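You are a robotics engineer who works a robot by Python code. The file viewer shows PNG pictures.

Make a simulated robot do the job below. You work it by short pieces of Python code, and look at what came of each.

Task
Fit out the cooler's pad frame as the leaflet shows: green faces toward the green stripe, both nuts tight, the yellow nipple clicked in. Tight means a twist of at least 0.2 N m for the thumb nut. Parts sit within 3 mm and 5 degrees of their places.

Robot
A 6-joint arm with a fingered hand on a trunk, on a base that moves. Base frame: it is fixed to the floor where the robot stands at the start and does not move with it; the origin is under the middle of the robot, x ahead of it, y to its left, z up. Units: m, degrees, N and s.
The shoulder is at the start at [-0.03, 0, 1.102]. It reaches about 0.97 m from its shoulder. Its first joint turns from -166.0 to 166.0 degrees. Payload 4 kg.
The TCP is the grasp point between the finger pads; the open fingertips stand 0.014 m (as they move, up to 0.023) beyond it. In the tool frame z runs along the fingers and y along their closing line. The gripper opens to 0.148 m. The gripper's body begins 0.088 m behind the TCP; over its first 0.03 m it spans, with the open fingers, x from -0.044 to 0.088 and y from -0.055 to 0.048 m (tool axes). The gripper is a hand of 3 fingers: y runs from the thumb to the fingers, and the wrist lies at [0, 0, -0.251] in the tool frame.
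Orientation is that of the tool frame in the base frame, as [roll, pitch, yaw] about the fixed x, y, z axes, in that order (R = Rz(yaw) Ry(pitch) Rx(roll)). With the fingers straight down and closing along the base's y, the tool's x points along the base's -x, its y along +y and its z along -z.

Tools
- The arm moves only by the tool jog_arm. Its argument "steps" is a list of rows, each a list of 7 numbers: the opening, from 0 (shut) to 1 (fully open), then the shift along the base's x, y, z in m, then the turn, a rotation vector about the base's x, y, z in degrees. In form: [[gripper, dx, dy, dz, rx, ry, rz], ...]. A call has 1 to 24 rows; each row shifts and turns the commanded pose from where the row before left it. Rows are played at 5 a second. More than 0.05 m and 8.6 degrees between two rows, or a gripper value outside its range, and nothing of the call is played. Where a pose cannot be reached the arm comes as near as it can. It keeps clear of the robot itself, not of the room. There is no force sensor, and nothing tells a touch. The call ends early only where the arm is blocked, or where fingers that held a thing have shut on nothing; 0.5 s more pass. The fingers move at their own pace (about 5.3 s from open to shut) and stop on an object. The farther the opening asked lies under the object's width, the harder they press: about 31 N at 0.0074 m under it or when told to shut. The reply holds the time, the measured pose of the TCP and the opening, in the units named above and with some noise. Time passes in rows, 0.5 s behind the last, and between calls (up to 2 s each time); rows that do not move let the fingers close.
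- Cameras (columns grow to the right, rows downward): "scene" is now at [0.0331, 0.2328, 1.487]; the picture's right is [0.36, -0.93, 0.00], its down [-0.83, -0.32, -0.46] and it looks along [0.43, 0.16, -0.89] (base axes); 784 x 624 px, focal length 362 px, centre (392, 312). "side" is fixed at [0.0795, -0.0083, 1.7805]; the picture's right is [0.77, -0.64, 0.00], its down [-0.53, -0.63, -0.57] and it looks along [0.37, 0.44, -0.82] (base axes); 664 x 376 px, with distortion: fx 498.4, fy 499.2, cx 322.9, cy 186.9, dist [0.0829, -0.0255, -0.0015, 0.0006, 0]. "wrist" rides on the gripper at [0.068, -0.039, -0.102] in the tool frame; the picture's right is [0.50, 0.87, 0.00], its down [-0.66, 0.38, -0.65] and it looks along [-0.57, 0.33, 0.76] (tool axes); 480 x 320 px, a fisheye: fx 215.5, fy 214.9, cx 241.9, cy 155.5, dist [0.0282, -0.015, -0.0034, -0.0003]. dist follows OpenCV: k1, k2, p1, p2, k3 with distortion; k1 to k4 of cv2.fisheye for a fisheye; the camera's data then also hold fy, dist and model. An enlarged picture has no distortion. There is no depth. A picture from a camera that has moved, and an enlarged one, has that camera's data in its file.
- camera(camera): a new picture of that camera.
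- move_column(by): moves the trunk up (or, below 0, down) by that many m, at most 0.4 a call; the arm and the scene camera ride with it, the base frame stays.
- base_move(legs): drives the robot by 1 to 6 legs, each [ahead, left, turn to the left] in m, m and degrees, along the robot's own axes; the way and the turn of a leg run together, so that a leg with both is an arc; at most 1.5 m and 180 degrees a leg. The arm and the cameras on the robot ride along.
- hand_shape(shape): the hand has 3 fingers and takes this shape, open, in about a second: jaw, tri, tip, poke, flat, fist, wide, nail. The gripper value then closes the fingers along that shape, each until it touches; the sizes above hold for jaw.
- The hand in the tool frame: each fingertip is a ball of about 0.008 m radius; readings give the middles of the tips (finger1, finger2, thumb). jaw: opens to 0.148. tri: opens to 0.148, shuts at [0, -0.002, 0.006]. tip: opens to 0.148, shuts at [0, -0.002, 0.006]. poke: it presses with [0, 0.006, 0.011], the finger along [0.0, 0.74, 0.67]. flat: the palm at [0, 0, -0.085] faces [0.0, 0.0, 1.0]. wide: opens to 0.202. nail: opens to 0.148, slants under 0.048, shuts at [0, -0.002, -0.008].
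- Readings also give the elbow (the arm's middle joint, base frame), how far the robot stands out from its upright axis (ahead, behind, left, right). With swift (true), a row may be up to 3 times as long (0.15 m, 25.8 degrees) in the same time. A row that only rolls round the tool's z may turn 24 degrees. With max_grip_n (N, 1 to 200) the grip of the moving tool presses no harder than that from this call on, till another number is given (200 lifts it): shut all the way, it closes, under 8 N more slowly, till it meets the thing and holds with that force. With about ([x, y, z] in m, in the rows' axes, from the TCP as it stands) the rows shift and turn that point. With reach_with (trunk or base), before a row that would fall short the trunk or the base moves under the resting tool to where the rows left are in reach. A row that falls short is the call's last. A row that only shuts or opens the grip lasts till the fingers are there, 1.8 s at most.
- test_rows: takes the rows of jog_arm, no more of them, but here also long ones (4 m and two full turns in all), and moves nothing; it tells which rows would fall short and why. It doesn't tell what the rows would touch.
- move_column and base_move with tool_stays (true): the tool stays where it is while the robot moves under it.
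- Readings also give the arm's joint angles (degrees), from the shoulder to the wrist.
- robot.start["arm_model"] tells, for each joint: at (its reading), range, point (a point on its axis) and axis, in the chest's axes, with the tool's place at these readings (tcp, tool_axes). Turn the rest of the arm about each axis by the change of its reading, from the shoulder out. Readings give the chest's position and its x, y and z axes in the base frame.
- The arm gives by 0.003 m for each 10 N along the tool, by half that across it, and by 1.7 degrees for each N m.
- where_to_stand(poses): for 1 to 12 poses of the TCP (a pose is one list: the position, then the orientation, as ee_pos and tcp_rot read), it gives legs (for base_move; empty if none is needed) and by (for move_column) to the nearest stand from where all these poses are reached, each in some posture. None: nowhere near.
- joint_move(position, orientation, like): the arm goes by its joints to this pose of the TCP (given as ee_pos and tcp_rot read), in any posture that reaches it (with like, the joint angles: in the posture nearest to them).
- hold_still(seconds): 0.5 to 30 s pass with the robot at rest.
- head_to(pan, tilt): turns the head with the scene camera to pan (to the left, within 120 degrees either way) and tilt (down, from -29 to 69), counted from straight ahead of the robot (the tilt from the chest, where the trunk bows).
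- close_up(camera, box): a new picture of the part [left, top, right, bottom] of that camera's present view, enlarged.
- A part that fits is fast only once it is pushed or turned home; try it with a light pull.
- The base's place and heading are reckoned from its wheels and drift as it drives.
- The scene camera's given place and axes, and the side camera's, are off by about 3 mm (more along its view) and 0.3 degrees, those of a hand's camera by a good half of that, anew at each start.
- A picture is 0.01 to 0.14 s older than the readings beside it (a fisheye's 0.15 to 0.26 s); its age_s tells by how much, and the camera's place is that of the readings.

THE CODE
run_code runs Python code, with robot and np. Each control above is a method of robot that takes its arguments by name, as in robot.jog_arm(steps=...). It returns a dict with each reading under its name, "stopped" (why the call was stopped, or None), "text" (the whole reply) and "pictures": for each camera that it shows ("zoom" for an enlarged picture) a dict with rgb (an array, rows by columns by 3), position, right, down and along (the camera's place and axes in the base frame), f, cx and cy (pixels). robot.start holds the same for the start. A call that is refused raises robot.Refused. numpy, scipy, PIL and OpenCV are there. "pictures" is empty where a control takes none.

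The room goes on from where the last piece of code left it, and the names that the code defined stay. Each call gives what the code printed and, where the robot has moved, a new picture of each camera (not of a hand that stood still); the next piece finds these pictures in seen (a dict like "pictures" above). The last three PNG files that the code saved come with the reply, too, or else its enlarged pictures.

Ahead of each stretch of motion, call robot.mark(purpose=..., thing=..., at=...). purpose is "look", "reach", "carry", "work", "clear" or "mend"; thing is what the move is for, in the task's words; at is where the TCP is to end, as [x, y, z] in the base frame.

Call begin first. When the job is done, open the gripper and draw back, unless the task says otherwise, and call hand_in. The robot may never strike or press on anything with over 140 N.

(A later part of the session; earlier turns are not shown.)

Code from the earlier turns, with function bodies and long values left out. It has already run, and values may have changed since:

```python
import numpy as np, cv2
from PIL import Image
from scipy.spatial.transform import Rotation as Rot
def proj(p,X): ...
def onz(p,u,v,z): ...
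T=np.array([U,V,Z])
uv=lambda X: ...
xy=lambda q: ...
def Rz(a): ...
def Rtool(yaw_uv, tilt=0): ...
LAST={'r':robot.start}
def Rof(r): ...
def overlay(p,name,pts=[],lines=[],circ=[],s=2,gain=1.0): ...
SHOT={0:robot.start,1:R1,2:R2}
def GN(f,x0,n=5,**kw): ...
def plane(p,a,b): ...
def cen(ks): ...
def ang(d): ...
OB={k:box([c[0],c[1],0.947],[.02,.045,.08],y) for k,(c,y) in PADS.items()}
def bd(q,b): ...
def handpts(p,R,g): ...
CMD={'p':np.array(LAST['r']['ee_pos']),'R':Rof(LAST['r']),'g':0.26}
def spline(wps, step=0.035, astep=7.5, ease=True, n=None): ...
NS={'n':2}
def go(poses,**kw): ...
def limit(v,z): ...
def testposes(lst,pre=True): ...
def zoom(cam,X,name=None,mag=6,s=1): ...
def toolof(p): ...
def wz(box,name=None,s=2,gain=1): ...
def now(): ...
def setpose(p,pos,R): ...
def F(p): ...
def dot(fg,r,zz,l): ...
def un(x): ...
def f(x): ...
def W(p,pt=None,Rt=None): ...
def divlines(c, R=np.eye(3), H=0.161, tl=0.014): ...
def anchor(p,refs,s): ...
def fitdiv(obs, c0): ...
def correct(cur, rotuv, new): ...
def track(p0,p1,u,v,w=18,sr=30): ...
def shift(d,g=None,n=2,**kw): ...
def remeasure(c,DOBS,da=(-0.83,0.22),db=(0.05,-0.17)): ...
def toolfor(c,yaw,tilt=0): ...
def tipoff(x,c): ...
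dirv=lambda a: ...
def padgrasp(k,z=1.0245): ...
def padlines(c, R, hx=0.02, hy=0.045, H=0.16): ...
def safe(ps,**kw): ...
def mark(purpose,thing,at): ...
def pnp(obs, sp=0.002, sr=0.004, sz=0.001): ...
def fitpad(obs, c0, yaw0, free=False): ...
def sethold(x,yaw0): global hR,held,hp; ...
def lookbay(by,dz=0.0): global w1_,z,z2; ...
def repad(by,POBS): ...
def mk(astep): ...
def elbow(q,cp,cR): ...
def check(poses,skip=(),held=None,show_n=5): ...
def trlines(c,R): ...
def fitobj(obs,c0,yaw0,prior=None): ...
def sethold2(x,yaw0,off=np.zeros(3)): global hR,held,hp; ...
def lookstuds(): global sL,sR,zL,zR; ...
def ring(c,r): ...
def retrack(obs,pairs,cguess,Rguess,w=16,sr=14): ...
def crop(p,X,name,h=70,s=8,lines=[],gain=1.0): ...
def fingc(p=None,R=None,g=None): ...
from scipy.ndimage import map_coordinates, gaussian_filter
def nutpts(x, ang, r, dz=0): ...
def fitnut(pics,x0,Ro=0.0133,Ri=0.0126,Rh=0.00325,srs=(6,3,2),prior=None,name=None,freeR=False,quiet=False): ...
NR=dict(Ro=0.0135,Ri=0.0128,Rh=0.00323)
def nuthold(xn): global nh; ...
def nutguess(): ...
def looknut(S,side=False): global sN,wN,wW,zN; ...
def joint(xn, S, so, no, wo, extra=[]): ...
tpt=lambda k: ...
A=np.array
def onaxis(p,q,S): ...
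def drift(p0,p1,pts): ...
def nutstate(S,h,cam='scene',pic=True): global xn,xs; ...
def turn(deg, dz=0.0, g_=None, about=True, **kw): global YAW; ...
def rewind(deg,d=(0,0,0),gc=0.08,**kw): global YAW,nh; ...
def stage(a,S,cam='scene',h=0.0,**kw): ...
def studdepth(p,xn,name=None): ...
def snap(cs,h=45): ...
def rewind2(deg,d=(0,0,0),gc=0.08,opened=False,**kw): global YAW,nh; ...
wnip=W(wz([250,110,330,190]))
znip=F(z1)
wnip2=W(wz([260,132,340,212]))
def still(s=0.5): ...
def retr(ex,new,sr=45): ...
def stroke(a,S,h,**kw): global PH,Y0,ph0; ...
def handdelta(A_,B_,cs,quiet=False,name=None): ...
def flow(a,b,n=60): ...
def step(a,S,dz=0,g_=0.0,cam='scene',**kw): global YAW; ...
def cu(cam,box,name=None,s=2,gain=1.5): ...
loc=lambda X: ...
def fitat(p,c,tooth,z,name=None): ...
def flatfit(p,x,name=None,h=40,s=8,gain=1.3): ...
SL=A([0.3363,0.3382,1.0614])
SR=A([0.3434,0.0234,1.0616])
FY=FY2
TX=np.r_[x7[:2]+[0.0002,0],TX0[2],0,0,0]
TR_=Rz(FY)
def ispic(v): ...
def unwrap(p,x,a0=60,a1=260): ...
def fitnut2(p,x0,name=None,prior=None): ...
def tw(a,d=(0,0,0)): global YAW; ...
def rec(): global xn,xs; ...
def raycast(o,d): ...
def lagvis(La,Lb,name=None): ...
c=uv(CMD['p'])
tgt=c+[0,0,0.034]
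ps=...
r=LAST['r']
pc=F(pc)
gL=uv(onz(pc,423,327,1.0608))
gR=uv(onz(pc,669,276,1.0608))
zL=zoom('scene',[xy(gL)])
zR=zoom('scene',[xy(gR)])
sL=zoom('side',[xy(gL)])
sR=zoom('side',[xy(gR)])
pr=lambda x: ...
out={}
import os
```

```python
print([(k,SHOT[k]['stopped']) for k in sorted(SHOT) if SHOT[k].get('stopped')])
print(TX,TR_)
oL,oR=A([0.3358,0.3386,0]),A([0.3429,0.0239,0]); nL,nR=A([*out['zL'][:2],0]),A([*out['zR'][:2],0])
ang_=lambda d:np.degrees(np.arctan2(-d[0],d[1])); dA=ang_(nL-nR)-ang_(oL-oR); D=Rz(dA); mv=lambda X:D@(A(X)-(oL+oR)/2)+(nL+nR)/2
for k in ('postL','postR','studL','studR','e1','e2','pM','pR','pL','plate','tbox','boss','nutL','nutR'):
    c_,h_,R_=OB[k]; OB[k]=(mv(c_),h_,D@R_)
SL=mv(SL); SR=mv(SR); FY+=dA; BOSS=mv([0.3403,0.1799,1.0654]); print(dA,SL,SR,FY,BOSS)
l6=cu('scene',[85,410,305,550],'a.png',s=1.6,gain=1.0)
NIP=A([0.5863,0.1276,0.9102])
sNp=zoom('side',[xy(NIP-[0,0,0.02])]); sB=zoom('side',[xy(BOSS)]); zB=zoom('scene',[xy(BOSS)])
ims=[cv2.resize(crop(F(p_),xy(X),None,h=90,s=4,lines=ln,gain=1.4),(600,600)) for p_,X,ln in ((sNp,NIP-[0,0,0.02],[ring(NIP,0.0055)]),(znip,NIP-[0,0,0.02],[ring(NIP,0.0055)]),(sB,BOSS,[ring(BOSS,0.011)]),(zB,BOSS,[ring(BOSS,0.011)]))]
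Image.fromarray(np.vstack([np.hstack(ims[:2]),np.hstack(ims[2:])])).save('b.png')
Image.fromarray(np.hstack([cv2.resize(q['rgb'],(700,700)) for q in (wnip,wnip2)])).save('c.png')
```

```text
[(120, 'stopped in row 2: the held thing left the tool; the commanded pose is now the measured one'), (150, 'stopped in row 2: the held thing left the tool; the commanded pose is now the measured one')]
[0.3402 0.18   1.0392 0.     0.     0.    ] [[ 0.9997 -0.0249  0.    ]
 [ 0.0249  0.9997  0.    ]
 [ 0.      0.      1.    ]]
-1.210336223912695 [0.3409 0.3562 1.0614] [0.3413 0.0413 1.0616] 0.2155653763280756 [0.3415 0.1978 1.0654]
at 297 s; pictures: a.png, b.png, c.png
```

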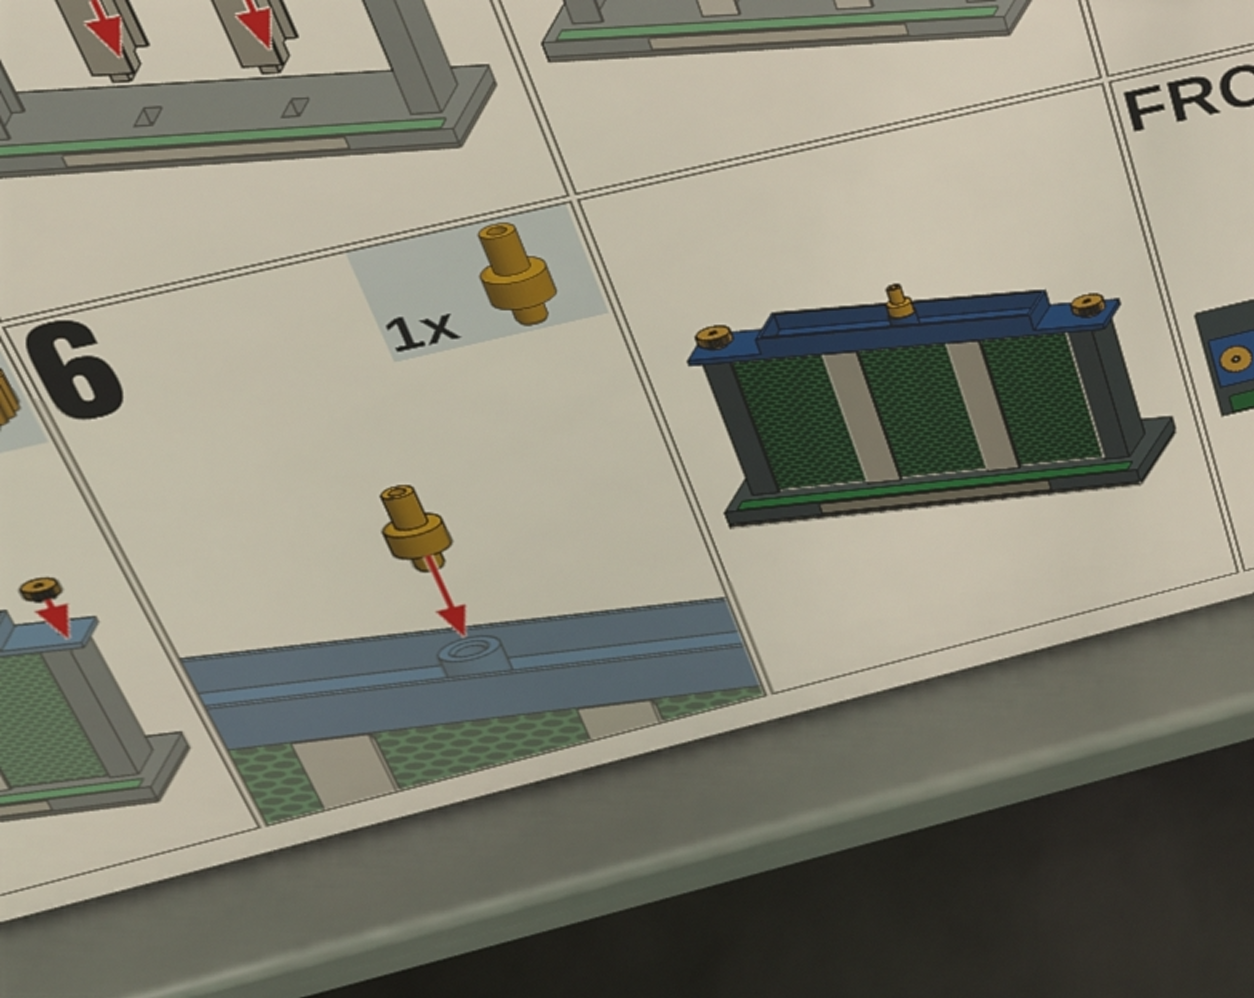

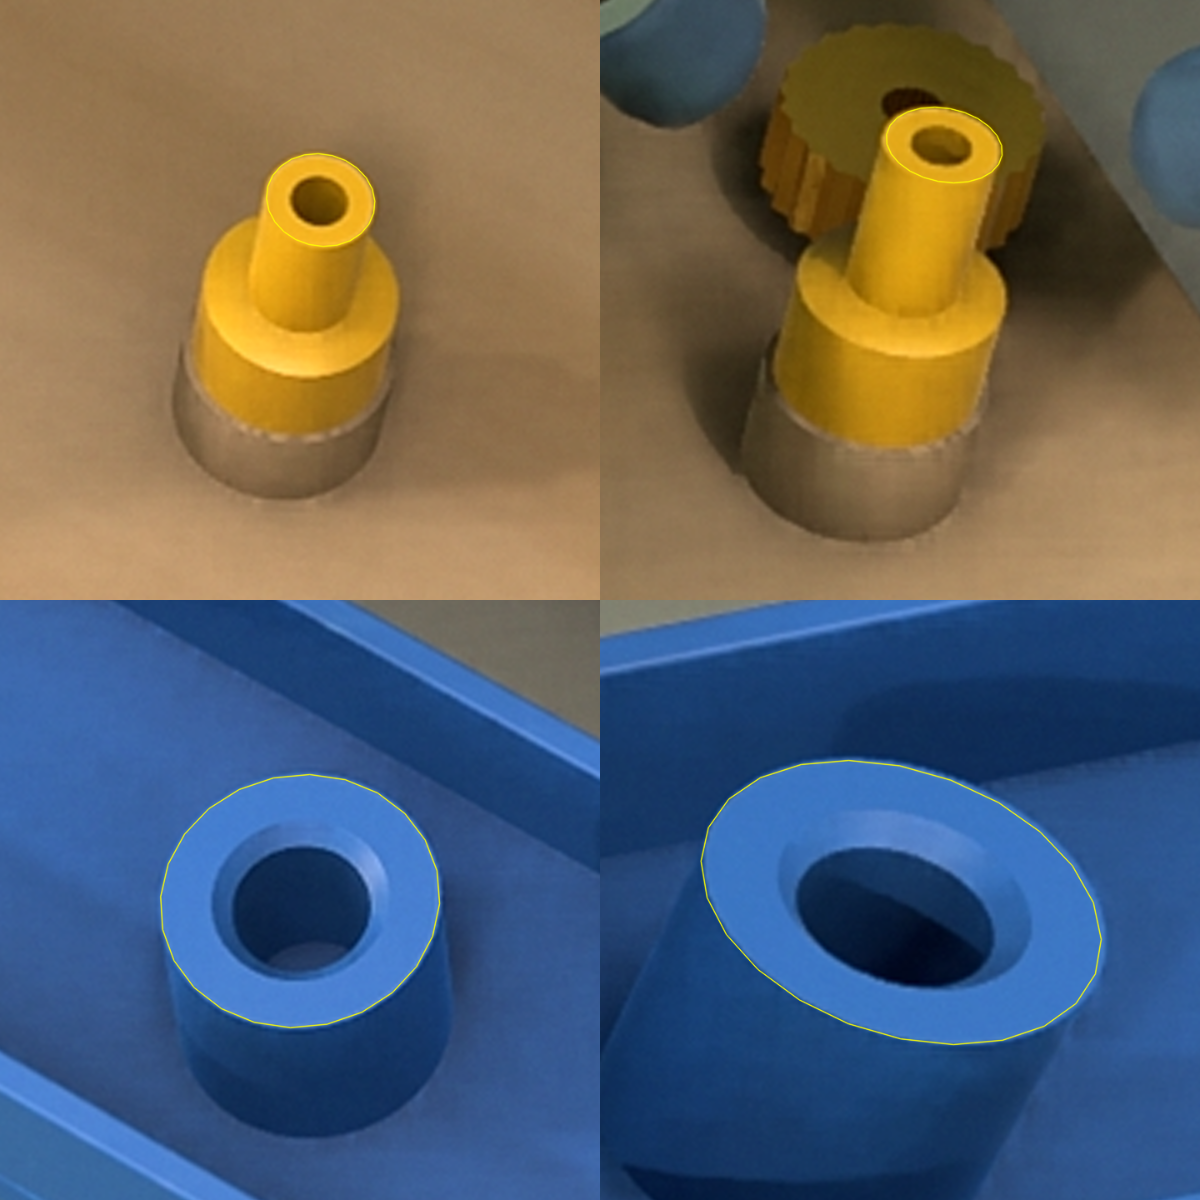

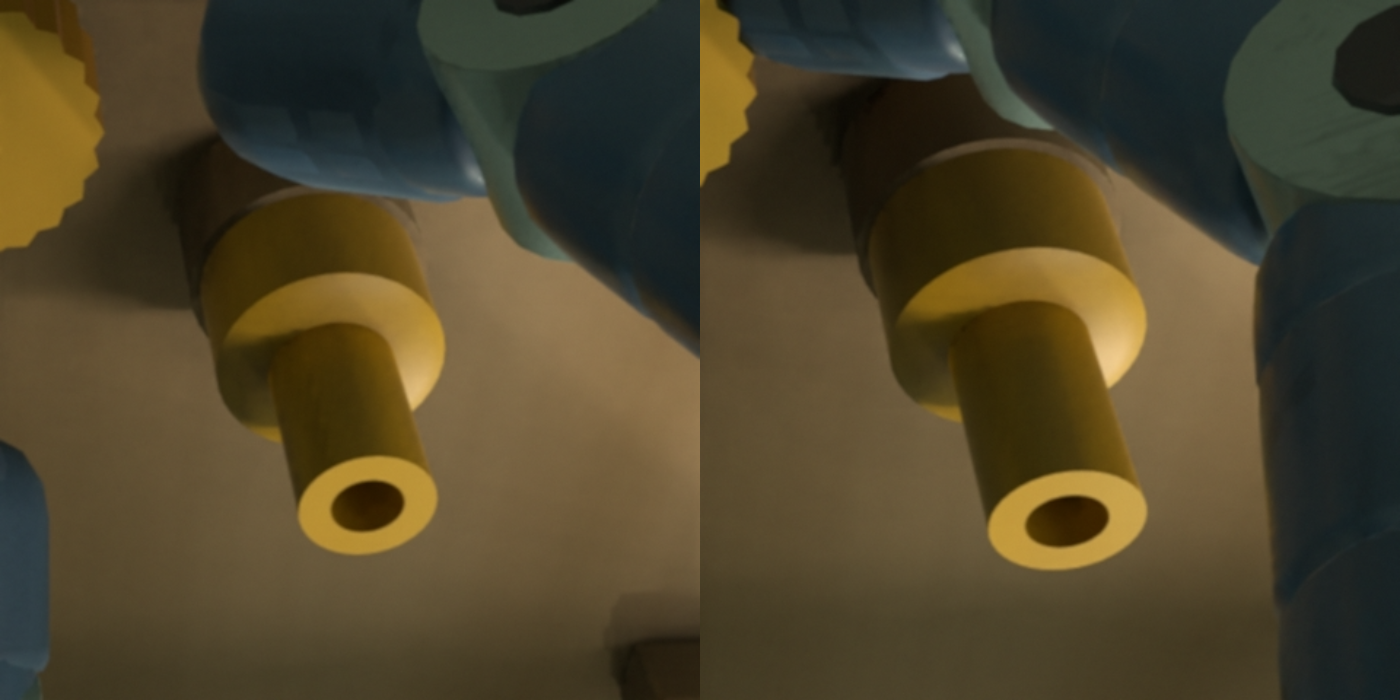

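```python
def revfit(pics,x0,geo,g0=(),srs=(6,3,2),name=None,prior=None,occ=None,quiet=False,h=None):
    # x: top centre (uvz), tilt(2), extra geometry; geo(g)->(cyls [(r,ztop,zbot)], rings [(r,z)])
    x=np.r_[A(x0,float)[:5],g0]
    def frame(x): return x[:3],Rot.from_rotvec([x[3],x[4],0]).as_matrix()
    def model(x,p):
        c,R=frame(x); cy,rg=geo(x[5:]); o=R.T@(uv(p['position'])-c); Pa=[];Pb=[]; an=np.arange(36)*np.pi/18
        for r_,z_ in rg:
            Pa.append(np.c_[r_*np.cos(an),r_*np.sin(an),an*0+z_]); Pb.append(np.c_[r_*np.cos(an+.01),r_*np.sin(an+.01),an*0+z_])
        for r_,z0,z1 in cy:
            for sg in (1,-1):
                a=np.arctan2(o[1],o[0])+sg*np.arccos(r_/np.hypot(o[0],o[1])); zz=z0+(z1-z0)*np.linspace(.1,.9,9)
                Pa.append(np.c_[zz*0+r_*np.cos(a),zz*0+r_*np.sin(a),zz]); Pb.append(Pa[-1]+[0,0,1e-4])
        Pa=np.vstack(Pa);Pb=np.vstack(Pb); return (Pa@R.T+c)@T,(Pb@R.T+c)@T,Pa,o
    def vis(x,p):
        Xa,_,Pa,o=model(x,p); cy,_=geo(x[5:]); d=o-Pa; d/=np.linalg.norm(d,axis=1)[:,None]; S_=Pa[:,None]+d[:,None]*np.arange(0.0006,0.05,0.0004)[None,:,None]; ok=np.ones(len(Pa),bool)
        for r_,z0,z1 in cy: ok&=~((np.hypot(S_[...,0],S_[...,1])<r_-1e-5)&(S_[...,2]<z0)&(S_[...,2]>z1)).any(1)
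        if occ:
            O=A(p['position']); dd=Xa-O; L=np.linalg.norm(dd,axis=1); dd/=L[:,None]
            for X,r_ in occ:
                s=dd@(X-O); ok&=~((np.linalg.norm(np.cross(X-O,dd),axis=1)<r_)&(s<L+0.003))
        return ok
    for sr in srs:
        E=[]
        for p in pics:
            im=gaussian_filter(np.sqrt(p['rgb'].astype(float)),(0.8,0.8,0)); Xa,Xb,_,_=model(x,p); a,b=proj(p,Xa),proj(p,Xb); d=b-a; n=np.c_[d[:,1],-d[:,0]]; n/=np.linalg.norm(n,axis=1)[:,None]
            ts=np.arange(-sr-.25,sr+.3,.25); Q=a[:,None]+n[:,None]*ts[None,:,None]
            ch=np.stack([map_coordinates(im[...,c],[Q[...,1]-.5,Q[...,0]-.5],order=1,mode='nearest') for c in range(3)],-1)
            gr=np.linalg.norm(ch[:,2:]-ch[:,:-2],axis=-1); j=gr.argmax(1); gm=gr.max(1); good=vis(x,p)&(gm>0.07)&(j>0)&(j<gr.shape[1]-1)
            E.append((a+n*ts[1:-1][j][:,None],n,good.astype(float)))
        for it in range(4):
            def f(x,raw=False):
                r=[((proj(p,model(x,p)[0])-e)*n).sum(1)*(1 if raw else w) for p,(e,n,w) in zip(pics,E)]
                return r if raw else np.concatenate(r+[x[3:5]/0.1,(x[5:]-A(g0))/0.003]+([prior(x)] if prior else []))
            x=GN(f,x,n=1).x; E=[(e,n,(w>0)/np.sqrt(1+(r/(0.15*sr+.2))**2)) for (e,n,w),r in zip(E,f(x,True))]
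    rr=f(x,True)
    if not quiet: print('top',x[:3].round(4),'rel CMD',((x[:3]-uv(CMD['p']))*1000).round(2),'tilt',np.degrees(x[3:5]).round(2),(x[5:]*1000).round(2),'n',[(int(((w>0)&(abs(r)<0.8)).sum()),int((w>0).sum())) for (e,n,w),r in zip(E,rr)])
    if name:
        ims=[]
        for p,(e,n,w) in zip(pics,E):
            q=proj(p,model(x,p)[0]); m=(q.min(0)+q.max(0))/2; hh=h or np.ptp(q,axis=0).max()*0.75; s=300/hh; M=A([[s,0,300-(m[0]-.5)*s],[0,s,300-(m[1]-.5)*s]])
            im=cv2.warpAffine(np.clip(p['rgb']*1.4,0,255).astype('uint8'),M,(600,600),flags=cv2.INTER_CUBIC)
            for qq,ww,v_ in zip(q,w,vis(x,p)):
                if v_: cv2.circle(im,tuple(int(round(t_*16)) for t_ in (qq-m)*s+300),24,(255,0,0) if ww>0.5 else (0,255,255),-1,cv2.LINE_AA,4)
            ims.append(im)
        Image.fromarray(np.hstack(ims)).save(name)
    return x
gnip=lambda g:([(g[0],0,-g[2]+0.001),(g[1],-g[2],-g[3])],[(g[0],0),(g[4],0),(g[1],-g[2]),(g[1],-g[3])])
xN=revfit([F(sNp),F(znip)],np.r_[NIP,0,0],gnip,(0.0055,0.010,0.0185,0.0305,0.0028),name='a.png',srs=(5,3,2,2))
gboss=lambda g:([(g[0],0,-0.012)],[(g[0],0),(g[1],0),(g[2],-g[3])])
xB=revfit([F(sB),F(zB)],np.r_[BOSS,0,0],gboss,(0.011,0.007,0.0054,0.0016),name='b.png',srs=(3,2,2),prior=lambda x:x[3:5]/0.003)
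```

```text
top [0.5864 0.1277 0.9099] rel CMD [ 251.52 -209.57 -189.09] tilt [-0.03 -0.06] [ 5.6  10.07 18.14 29.83  2.89] n [(140, 146), (141, 151)]
top [0.3414 0.1977 1.0656] rel CMD [   6.6 -139.6  -33.4] tilt [ 0.01 -0.03] [11.04  6.97  5.4   1.6 ] n [(80, 83), (72, 82)]
at 297 s; pictures: a.png, b.png
```

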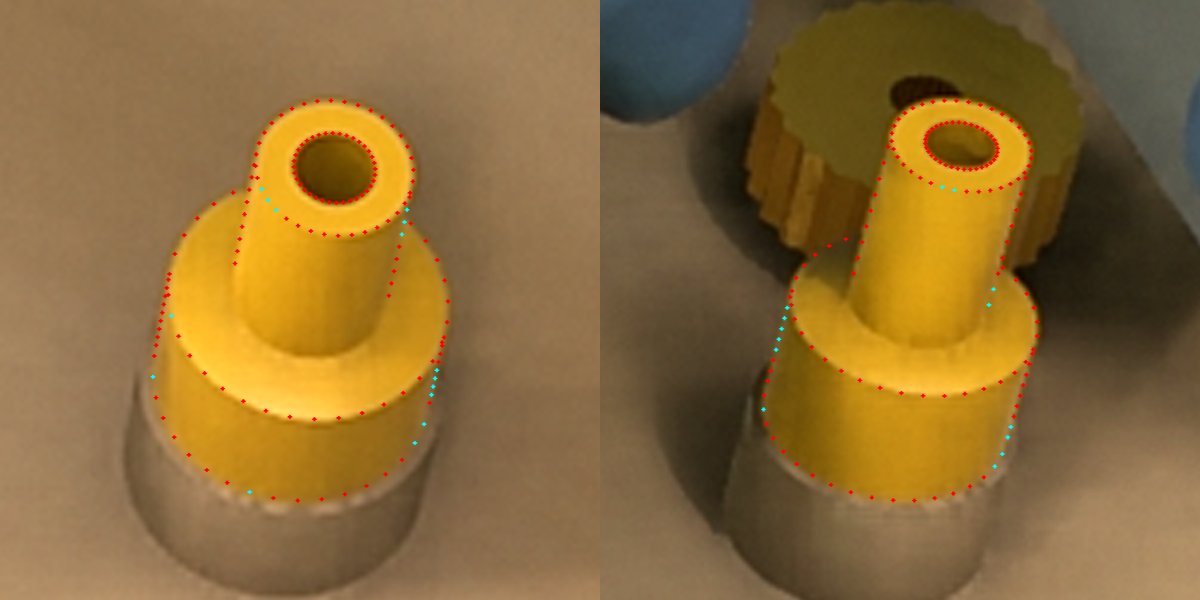

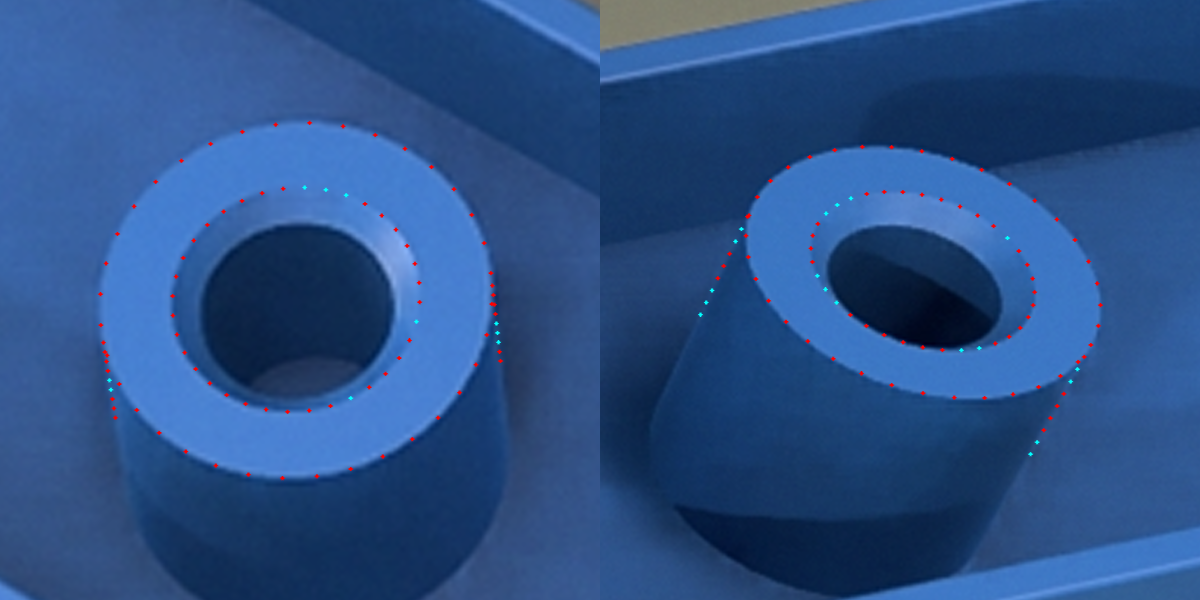

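```python
NIP=xN[:3].copy(); BOSS=xB[:3].copy(); YN=-88
hov=NIP+[0,0,0.012]
ps=spline([((0.385,0.275,1.097),Rtool(-12,11),0.17),((0.455,0.215,1.083),Rtool(-38,14),0.17),((0.53,0.16,1.02),Rtool(-64,8),0.17),(hov+[-0.003,0.002,0.032],Rtool(YN,0),0.17),(hov,Rtool(YN),0.17,0.018)])
print(safe(ps,show_n=7))
```

```text
clear [('nip', (-0.0014, 16)), ('tbox', (0.0155, 3)), ('shelf', (0.0211, 8)), ('studL', (0.0232, 0)), ('nutL', (0.024, 0)), ('plate', (0.0335, 3)), ('tray', (0.0402, 16))]
q [-18. -21.  71.  -4.  67.   7.] [ 12.  25. 106.   4.  82.  74.] end [12. 25. 73.  3. 70. 73.]
17 every row is in reach
max step 0.0336 7.44
True
at 297 s; pictures: scene, wrist, side
```

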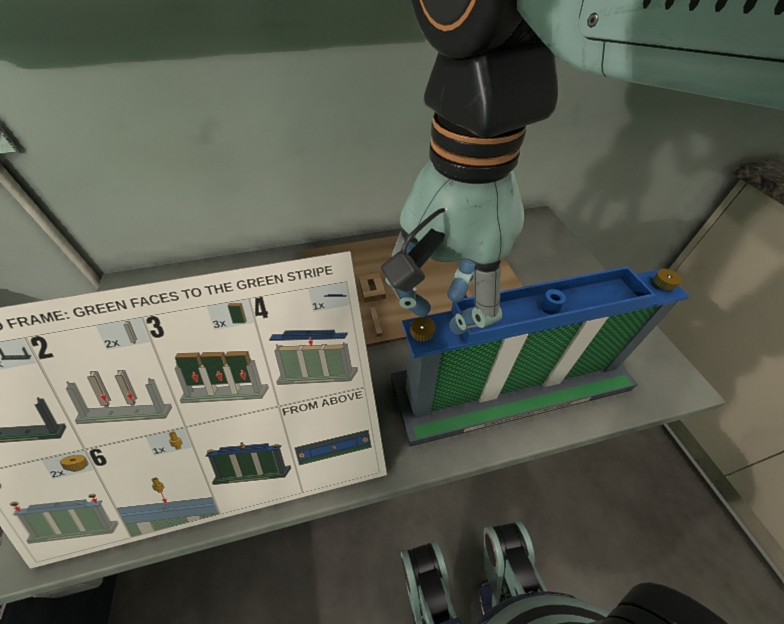

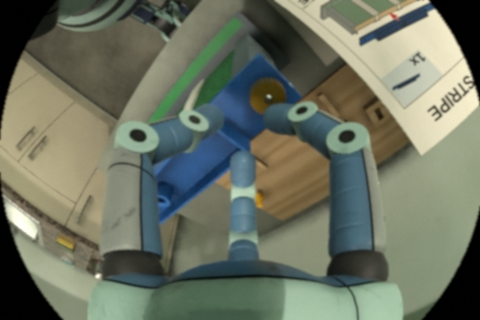

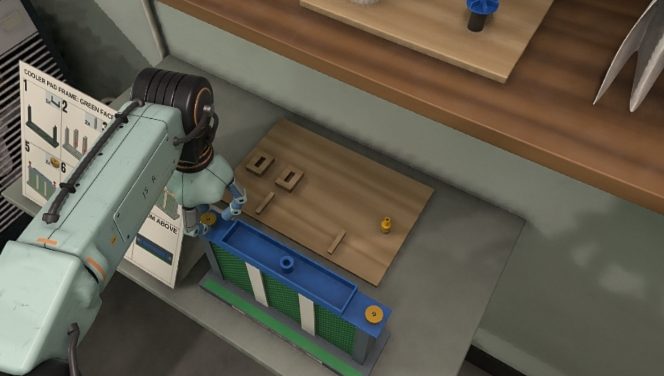

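```python
mark('reach','yellow nipple',NIP+[0,0,-0.0032])
r=go(ps); YAW=YN; still(0.5)
GN_=xN[5:].copy(); GN_[:]=[0.0055,0.010,0.018,0.030,0.00285]; gN=lambda g:gnip(GN_)
def occ(g=None): return [(X,r_) for X,r_ in handpts(CMD['p'],CMD['R'],CMD['g'] if g is None else g)[:27]]
def wat(X,h=40):
    q=proj(W(dict(seen['wrist'],cam='wrist')),xy(X))[0]; return wz([int(q[0]-h),int(q[1]-h),int(q[0]+h),int(q[1]+h)])
w1=wat(NIP-[0,0,0.01]); overlay(W(w1),'b.png',lines=[ring(NIP,0.0055),ring(NIP-[0,0,0.018],0.01)],gain=1.3)
```

```text
t 300.7 stopped None uvz [0.5871 0.1276 0.9197] rot [-179.9, -0.3, 20.1] w 0.0255 q [12.3, 24.6, 0.0, 73.8, 2.9, 69.8, 73.2] 
 tips [[0.0176, 0.0103, 0.0064], [-0.0179, 0.0104, 0.006], [0.0006, -0.0196, 0.0071]]
 err mm [ 0.7 -0.1 -2.2] deg [ 0.11 -0.3  -0.13] chest [-0.099, 0.2411, 0.9798]
t 301.2 stopped None uvz [0.5869 0.1275 0.9199] rot [-179.9, -0.3, 20.1] w 0.0255 q [12.3, 24.6, 0.0, 73.8, 3.0, 69.8, 73.1] 
 tips [[0.0176, 0.0103, 0.0064], [-0.0179, 0.0104, 0.006], [0.0006, -0.0196, 0.0071]]
at 301 s; pictures: scene, wrist, side, b.png
```

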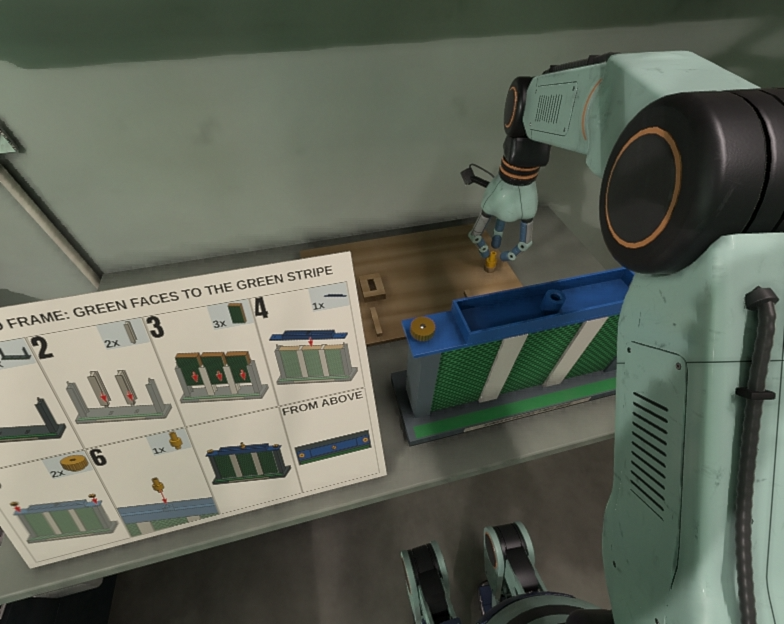

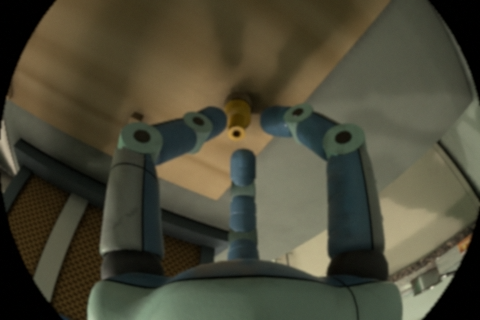

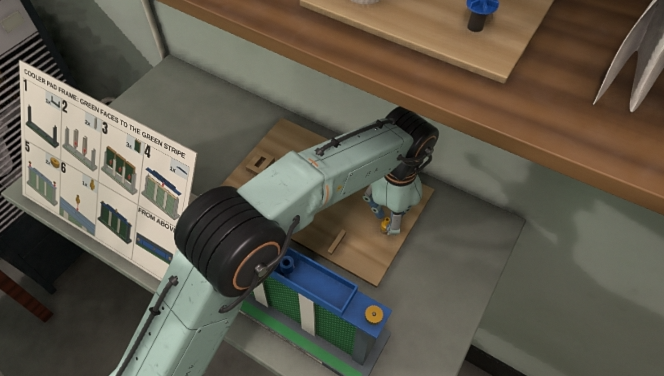

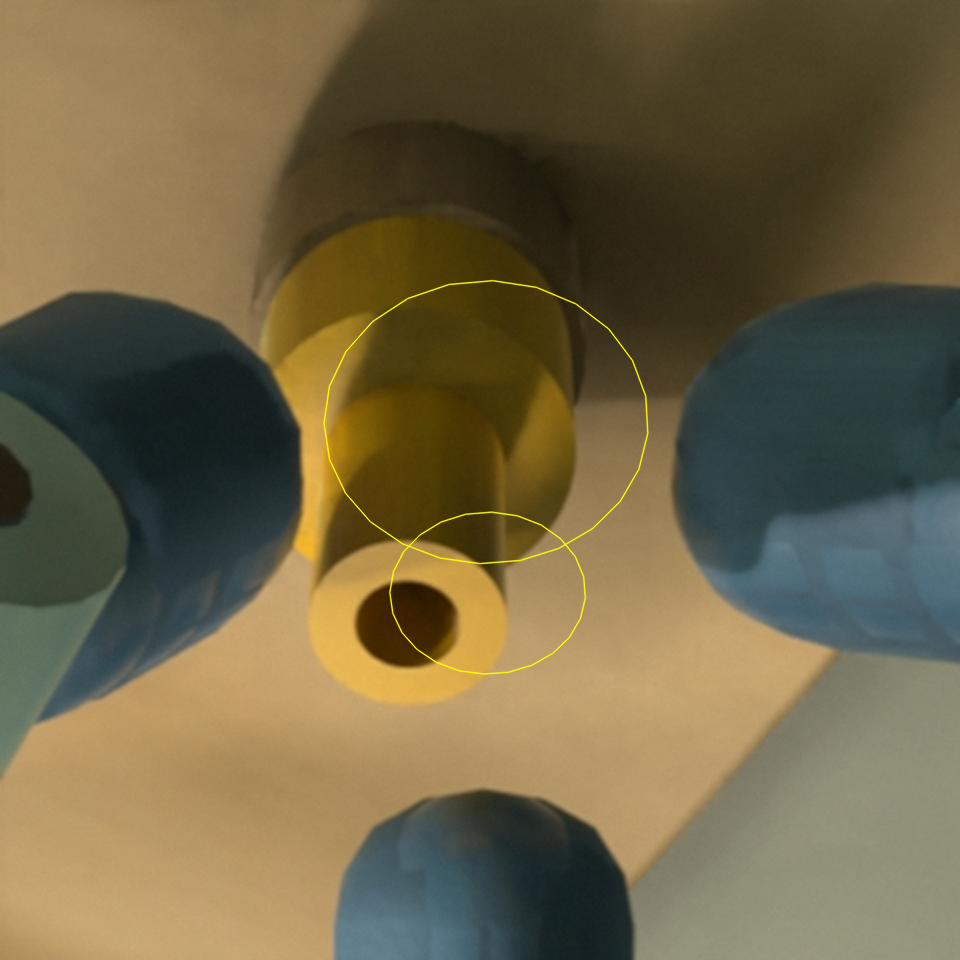

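```python
g0=uv(onz(W(w1),204,311,NIP[2]+0.002))
xw=revfit([W(w1)],np.r_[g0,0,0],gN,name='a.png',srs=(6,4,3,2),occ=occ())
xw=revfit([W(w1)],xw,gN,name='a.png',srs=(2,2),occ=occ(),prior=lambda x:x[3:5]/0.002)
z1=zoom('scene',[xy(NIP)]); crop(F(z1),xy(NIP),'b.png',h=150,s=3,gain=1.5);
```

```text
top [0.5838 0.1314 0.9124] rel CMD [-2.59  3.63 -9.53] tilt [-0.26  0.6 ] [] n [(112, 120)]
top [0.5834 0.1312 0.9118] rel CMD [ -2.99   3.41 -10.12] tilt [-0.06  0.1 ] [] n [(105, 123)]
at 301 s; pictures: a.png, b.png
```

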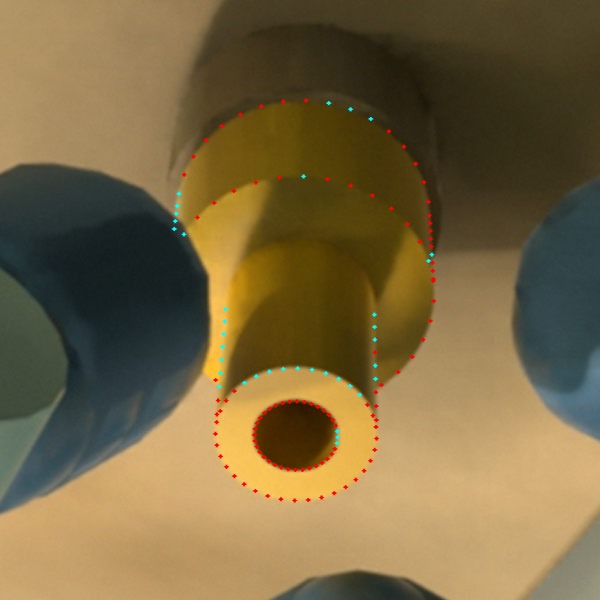

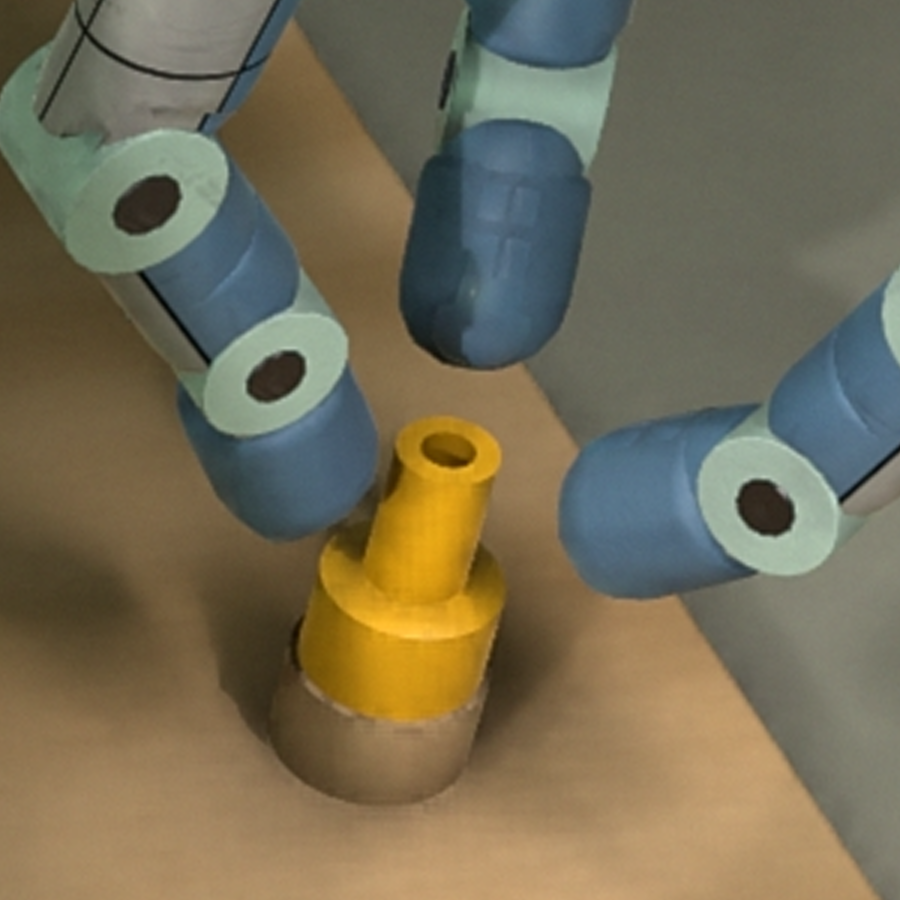

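```python
d=A([-2.7,3.6,-12.7]); mark('reach','yellow nipple',uv(CMD['p'])+d/1000)
r=shift(d,0.13,n=3); still(0.5)
def fitnip(x0,name='a.png',srs=(14,8,4,2,2),prior=None,g=None):
    global w1
    w1=wat(x0[:3]-[0,0,0.016]); return revfit([W(w1)],x0,gN,name=name,srs=srs,occ=occ(g),prior=prior)
xw=fitnip(np.r_[0.5837,0.1313,0.9122,0,0],prior=lambda x:x[3:5]/0.006)
```

```text
t 302.1 stopped None uvz [0.5838 0.1312 0.9087] rot [-179.9, -0.3, 20.1] w 0.0195 q [11.9, 24.5, 0.0, 76.0, 2.9, 67.7, 73.5] 
 tips [[0.015, 0.0089, 0.0053], [-0.015, 0.0089, 0.0062], [0.0004, -0.0181, 0.0053]]
 err mm [ 0.2 -0.2 -0.5] deg [ 0.11 -0.3  -0.13] chest [-0.0989, 0.2411, 0.9798]
t 302.6 stopped None uvz [0.5838 0.1311 0.9088] rot [-179.9, -0.3, 20.1] w 0.0199 q [11.9, 24.5, 0.0, 76.0, 2.9, 67.7, 73.5] 
 tips [[0.015, 0.0089, 0.0053], [-0.015, 0.0089, 0.0062], [0.0004, -0.0181, 0.0053]]
top [0.5842 0.1311 0.9116] rel CMD [ 0.52 -0.26  2.41] tilt [-0.23  0.45] [] n [(103, 113)]
at 303 s; pictures: scene, wrist, side, a.png
```

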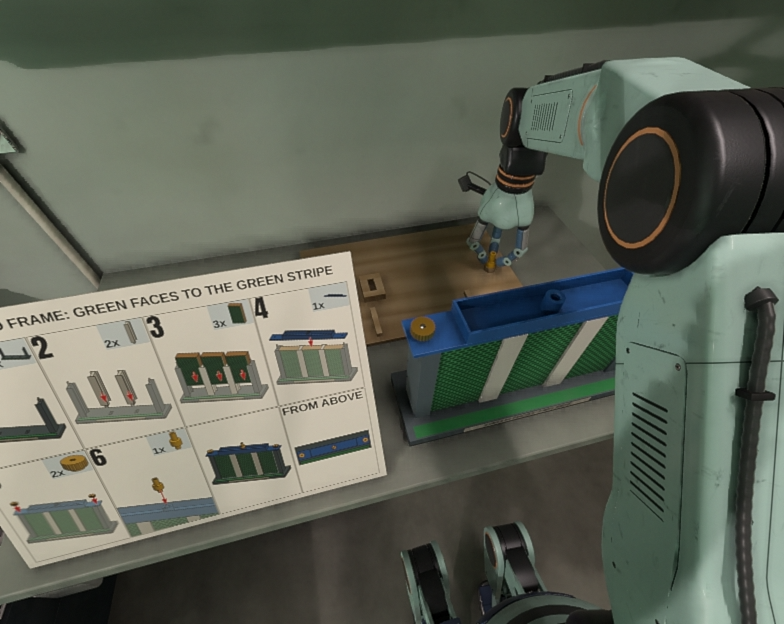

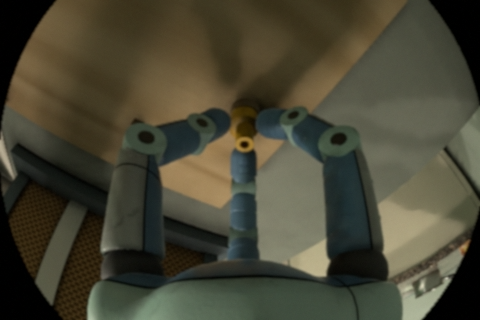

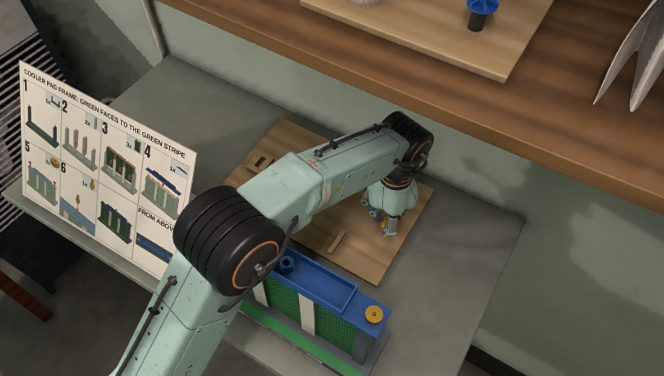

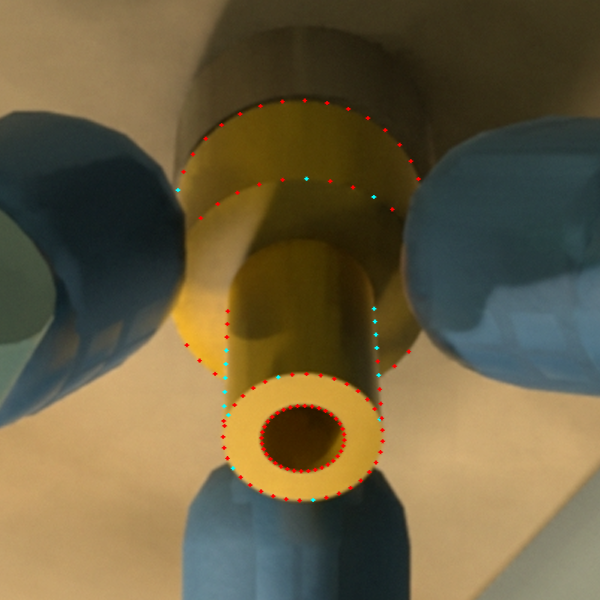

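```python
pg=CMD['p']+xy(A([0.3,-0.2,-0.5])/1000)
r=go([(pg,CMD['R'],0.0),(pg,CMD['R'],0.0),(pg,CMD['R'],0.0)],max_grip_n=12); still(0.5)
xw=fitnip(xw,g=0.06); z1=zoom('scene',[xy(NIP)]); crop(F(z1),xy(NIP),'b.png',h=150,s=3,gain=1.5);
```

```text
t 304.2 stopped None uvz [0.5833 0.1296 0.9079] rot [-180.0, -0.3, 20.1] w 0.0063 q [12.0, 24.5, 0.0, 76.1, 2.8, 67.5, 73.4] 
 tips [[0.0099, 0.0057, 0.006], [-0.0087, 0.0052, 0.0054], [-0.0002, -0.0097, 0.0052]]
 err mm [-0.7 -1.6 -0.8] deg [ 0.01 -0.3  -0.13] chest [-0.0989, 0.241, 0.9798]
t 304.7 stopped None uvz [0.5833 0.1296 0.9079] rot [-180.0, -0.3, 20.1] w 0.0063 q [12.0, 24.5, 0.0, 76.1, 2.8, 67.5, 73.4] 
 tips [[0.0104, 0.0062, 0.0056], [-0.0087, 0.0052, 0.0054], [-0.0002, -0.0097, 0.0052]]
top [0.5856 0.13   0.9129] rel CMD [ 1.67 -1.18  4.16] tilt [3.54 1.71] [] n [(83, 91)]
at 305 s; pictures: scene, wrist, side, a.png, b.png
```

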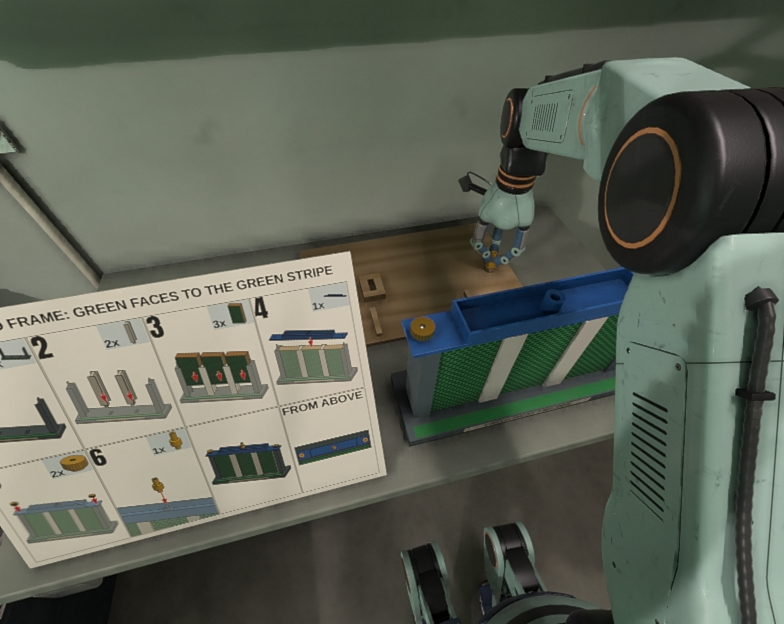

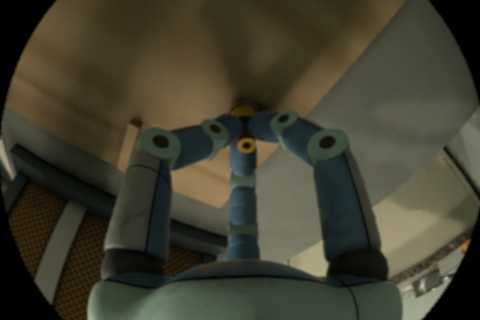

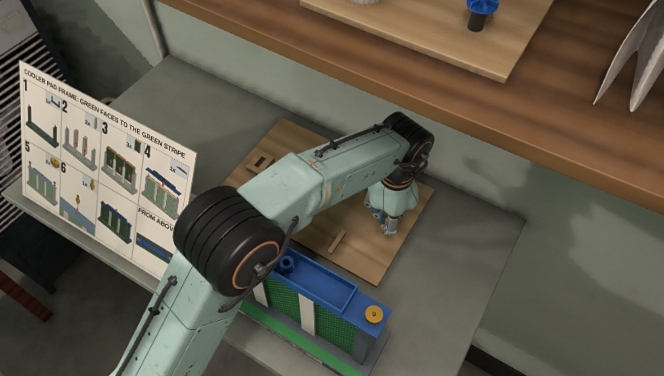

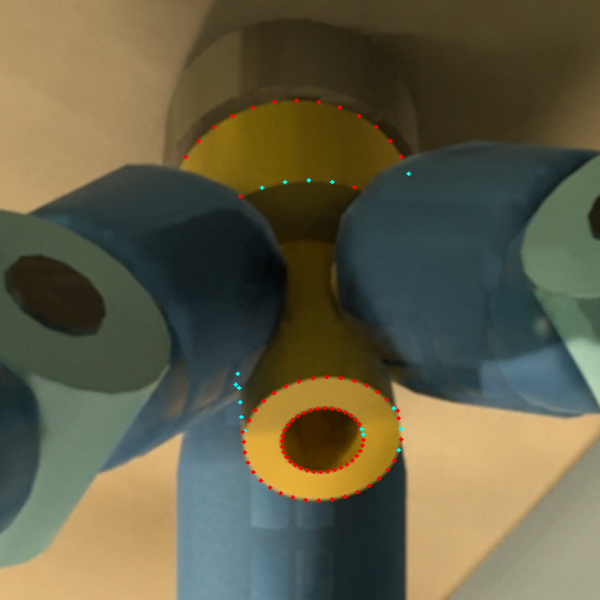

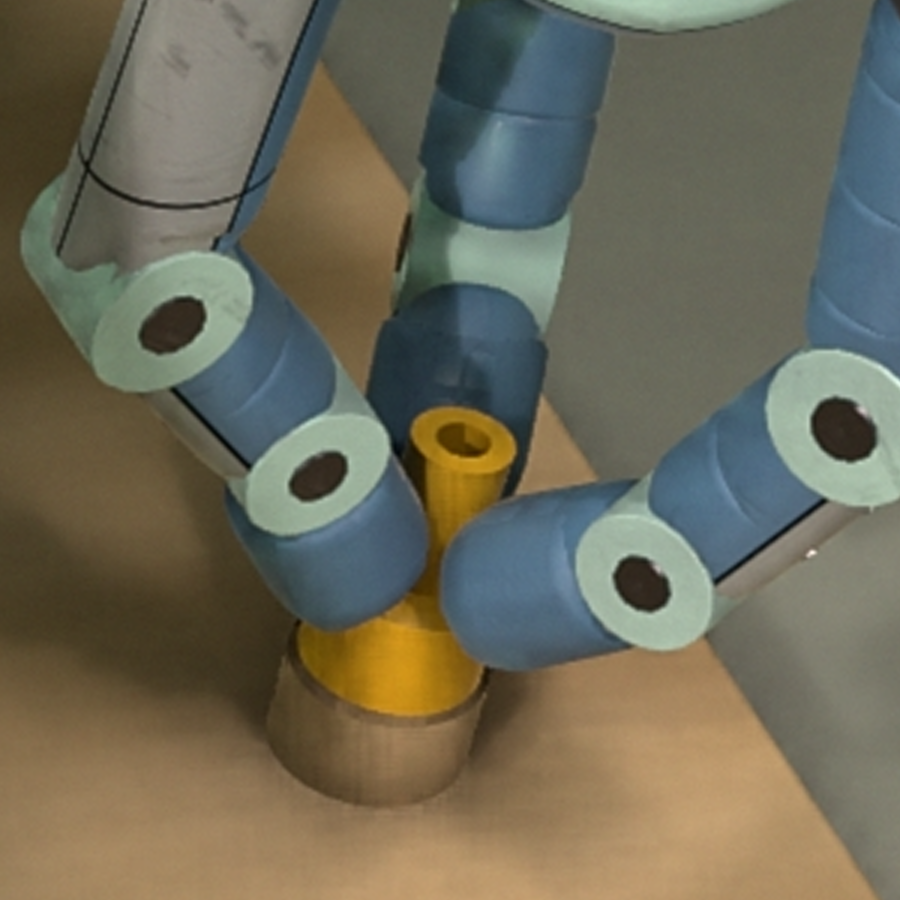

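```python
xz=revfit([F(z1)],np.r_[NIP+[0.001,-0.001,0.0008],xw[3:5]],gN,name='a.png',srs=(6,4,2,2),occ=[(X+xy(A([0.0024,-0.0034,-0.0018])),r_) for X,r_ in occ(0.04)])
def niphold(x):
    global nph
    nph=(CMD['R'].T@(xy(x[:3])-CMD['p']),CMD['R'].T@xy(Rot.from_rotvec([x[3],x[4],0]).as_matrix()[:,2]))
def nipguess():
    z=uv(CMD['R']@nph[1]); return np.r_[uv(CMD['p']+CMD['R']@nph[0]),-z[1],z[0]]
def upright(R):
    z=R@nph[1]; return Rot.from_rotvec(np.cross(z,[0,0,1.])).as_matrix()@R
niphold(xw); Ru=upright(Rtool(YN)); c=uv(CMD['p'])
top=BOSS+[0,0,0.043+0.007]+A([-0.001,0.002,0.0012]); hv=top-uv(Ru@nph[0]); print(hv)
held=[nph[0]-nph[1]*0.043+A([a,b,0]) for a,b in ((.005,0),(-.005,0),(0,.005),(0,-.005))]
ps=spline([(c+[0,0,0.026],Rtool(YN),0,0.010),((0.535,0.147,1.02),Rtool(YN,8),0),((0.455,0.168,1.088),Rtool(YN,15),0),((0.395,0.185,1.117),Rtool(YN,12),0),(hv+[0.008,-0.002,0.008],Ru,0),(hv,Ru,0,0.012)])
print(safe(ps,skip=('nip',),held=held,show_n=7))
```

```text
top [0.5809 0.1302 0.9165] rel CMD [-3.05 -0.98  7.74] tilt [3.42 0.29] [] n [(103, 108)]
[0.3389 0.2006 1.1125]
clear [('tray*', (0.0045, 0)), ('boss*', (0.0081, 13)), ('tbox*', (0.0101, 13)), ('shelf', (0.0212, 7)), ('plate*', (0.0281, 13)), ('tray', (0.0285, 0)), ('boss', (0.0319, 13))]
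q [  8. -21.  73.  -2.  67.  70.] [ 15.  25. 103.   8.  85.  79.] end [  8. -21. 103.  -2.  84.  79.]
14 every row is in reach
max step 0.0395 7.02
True
at 305 s; pictures: scene, wrist, side, a.png
```

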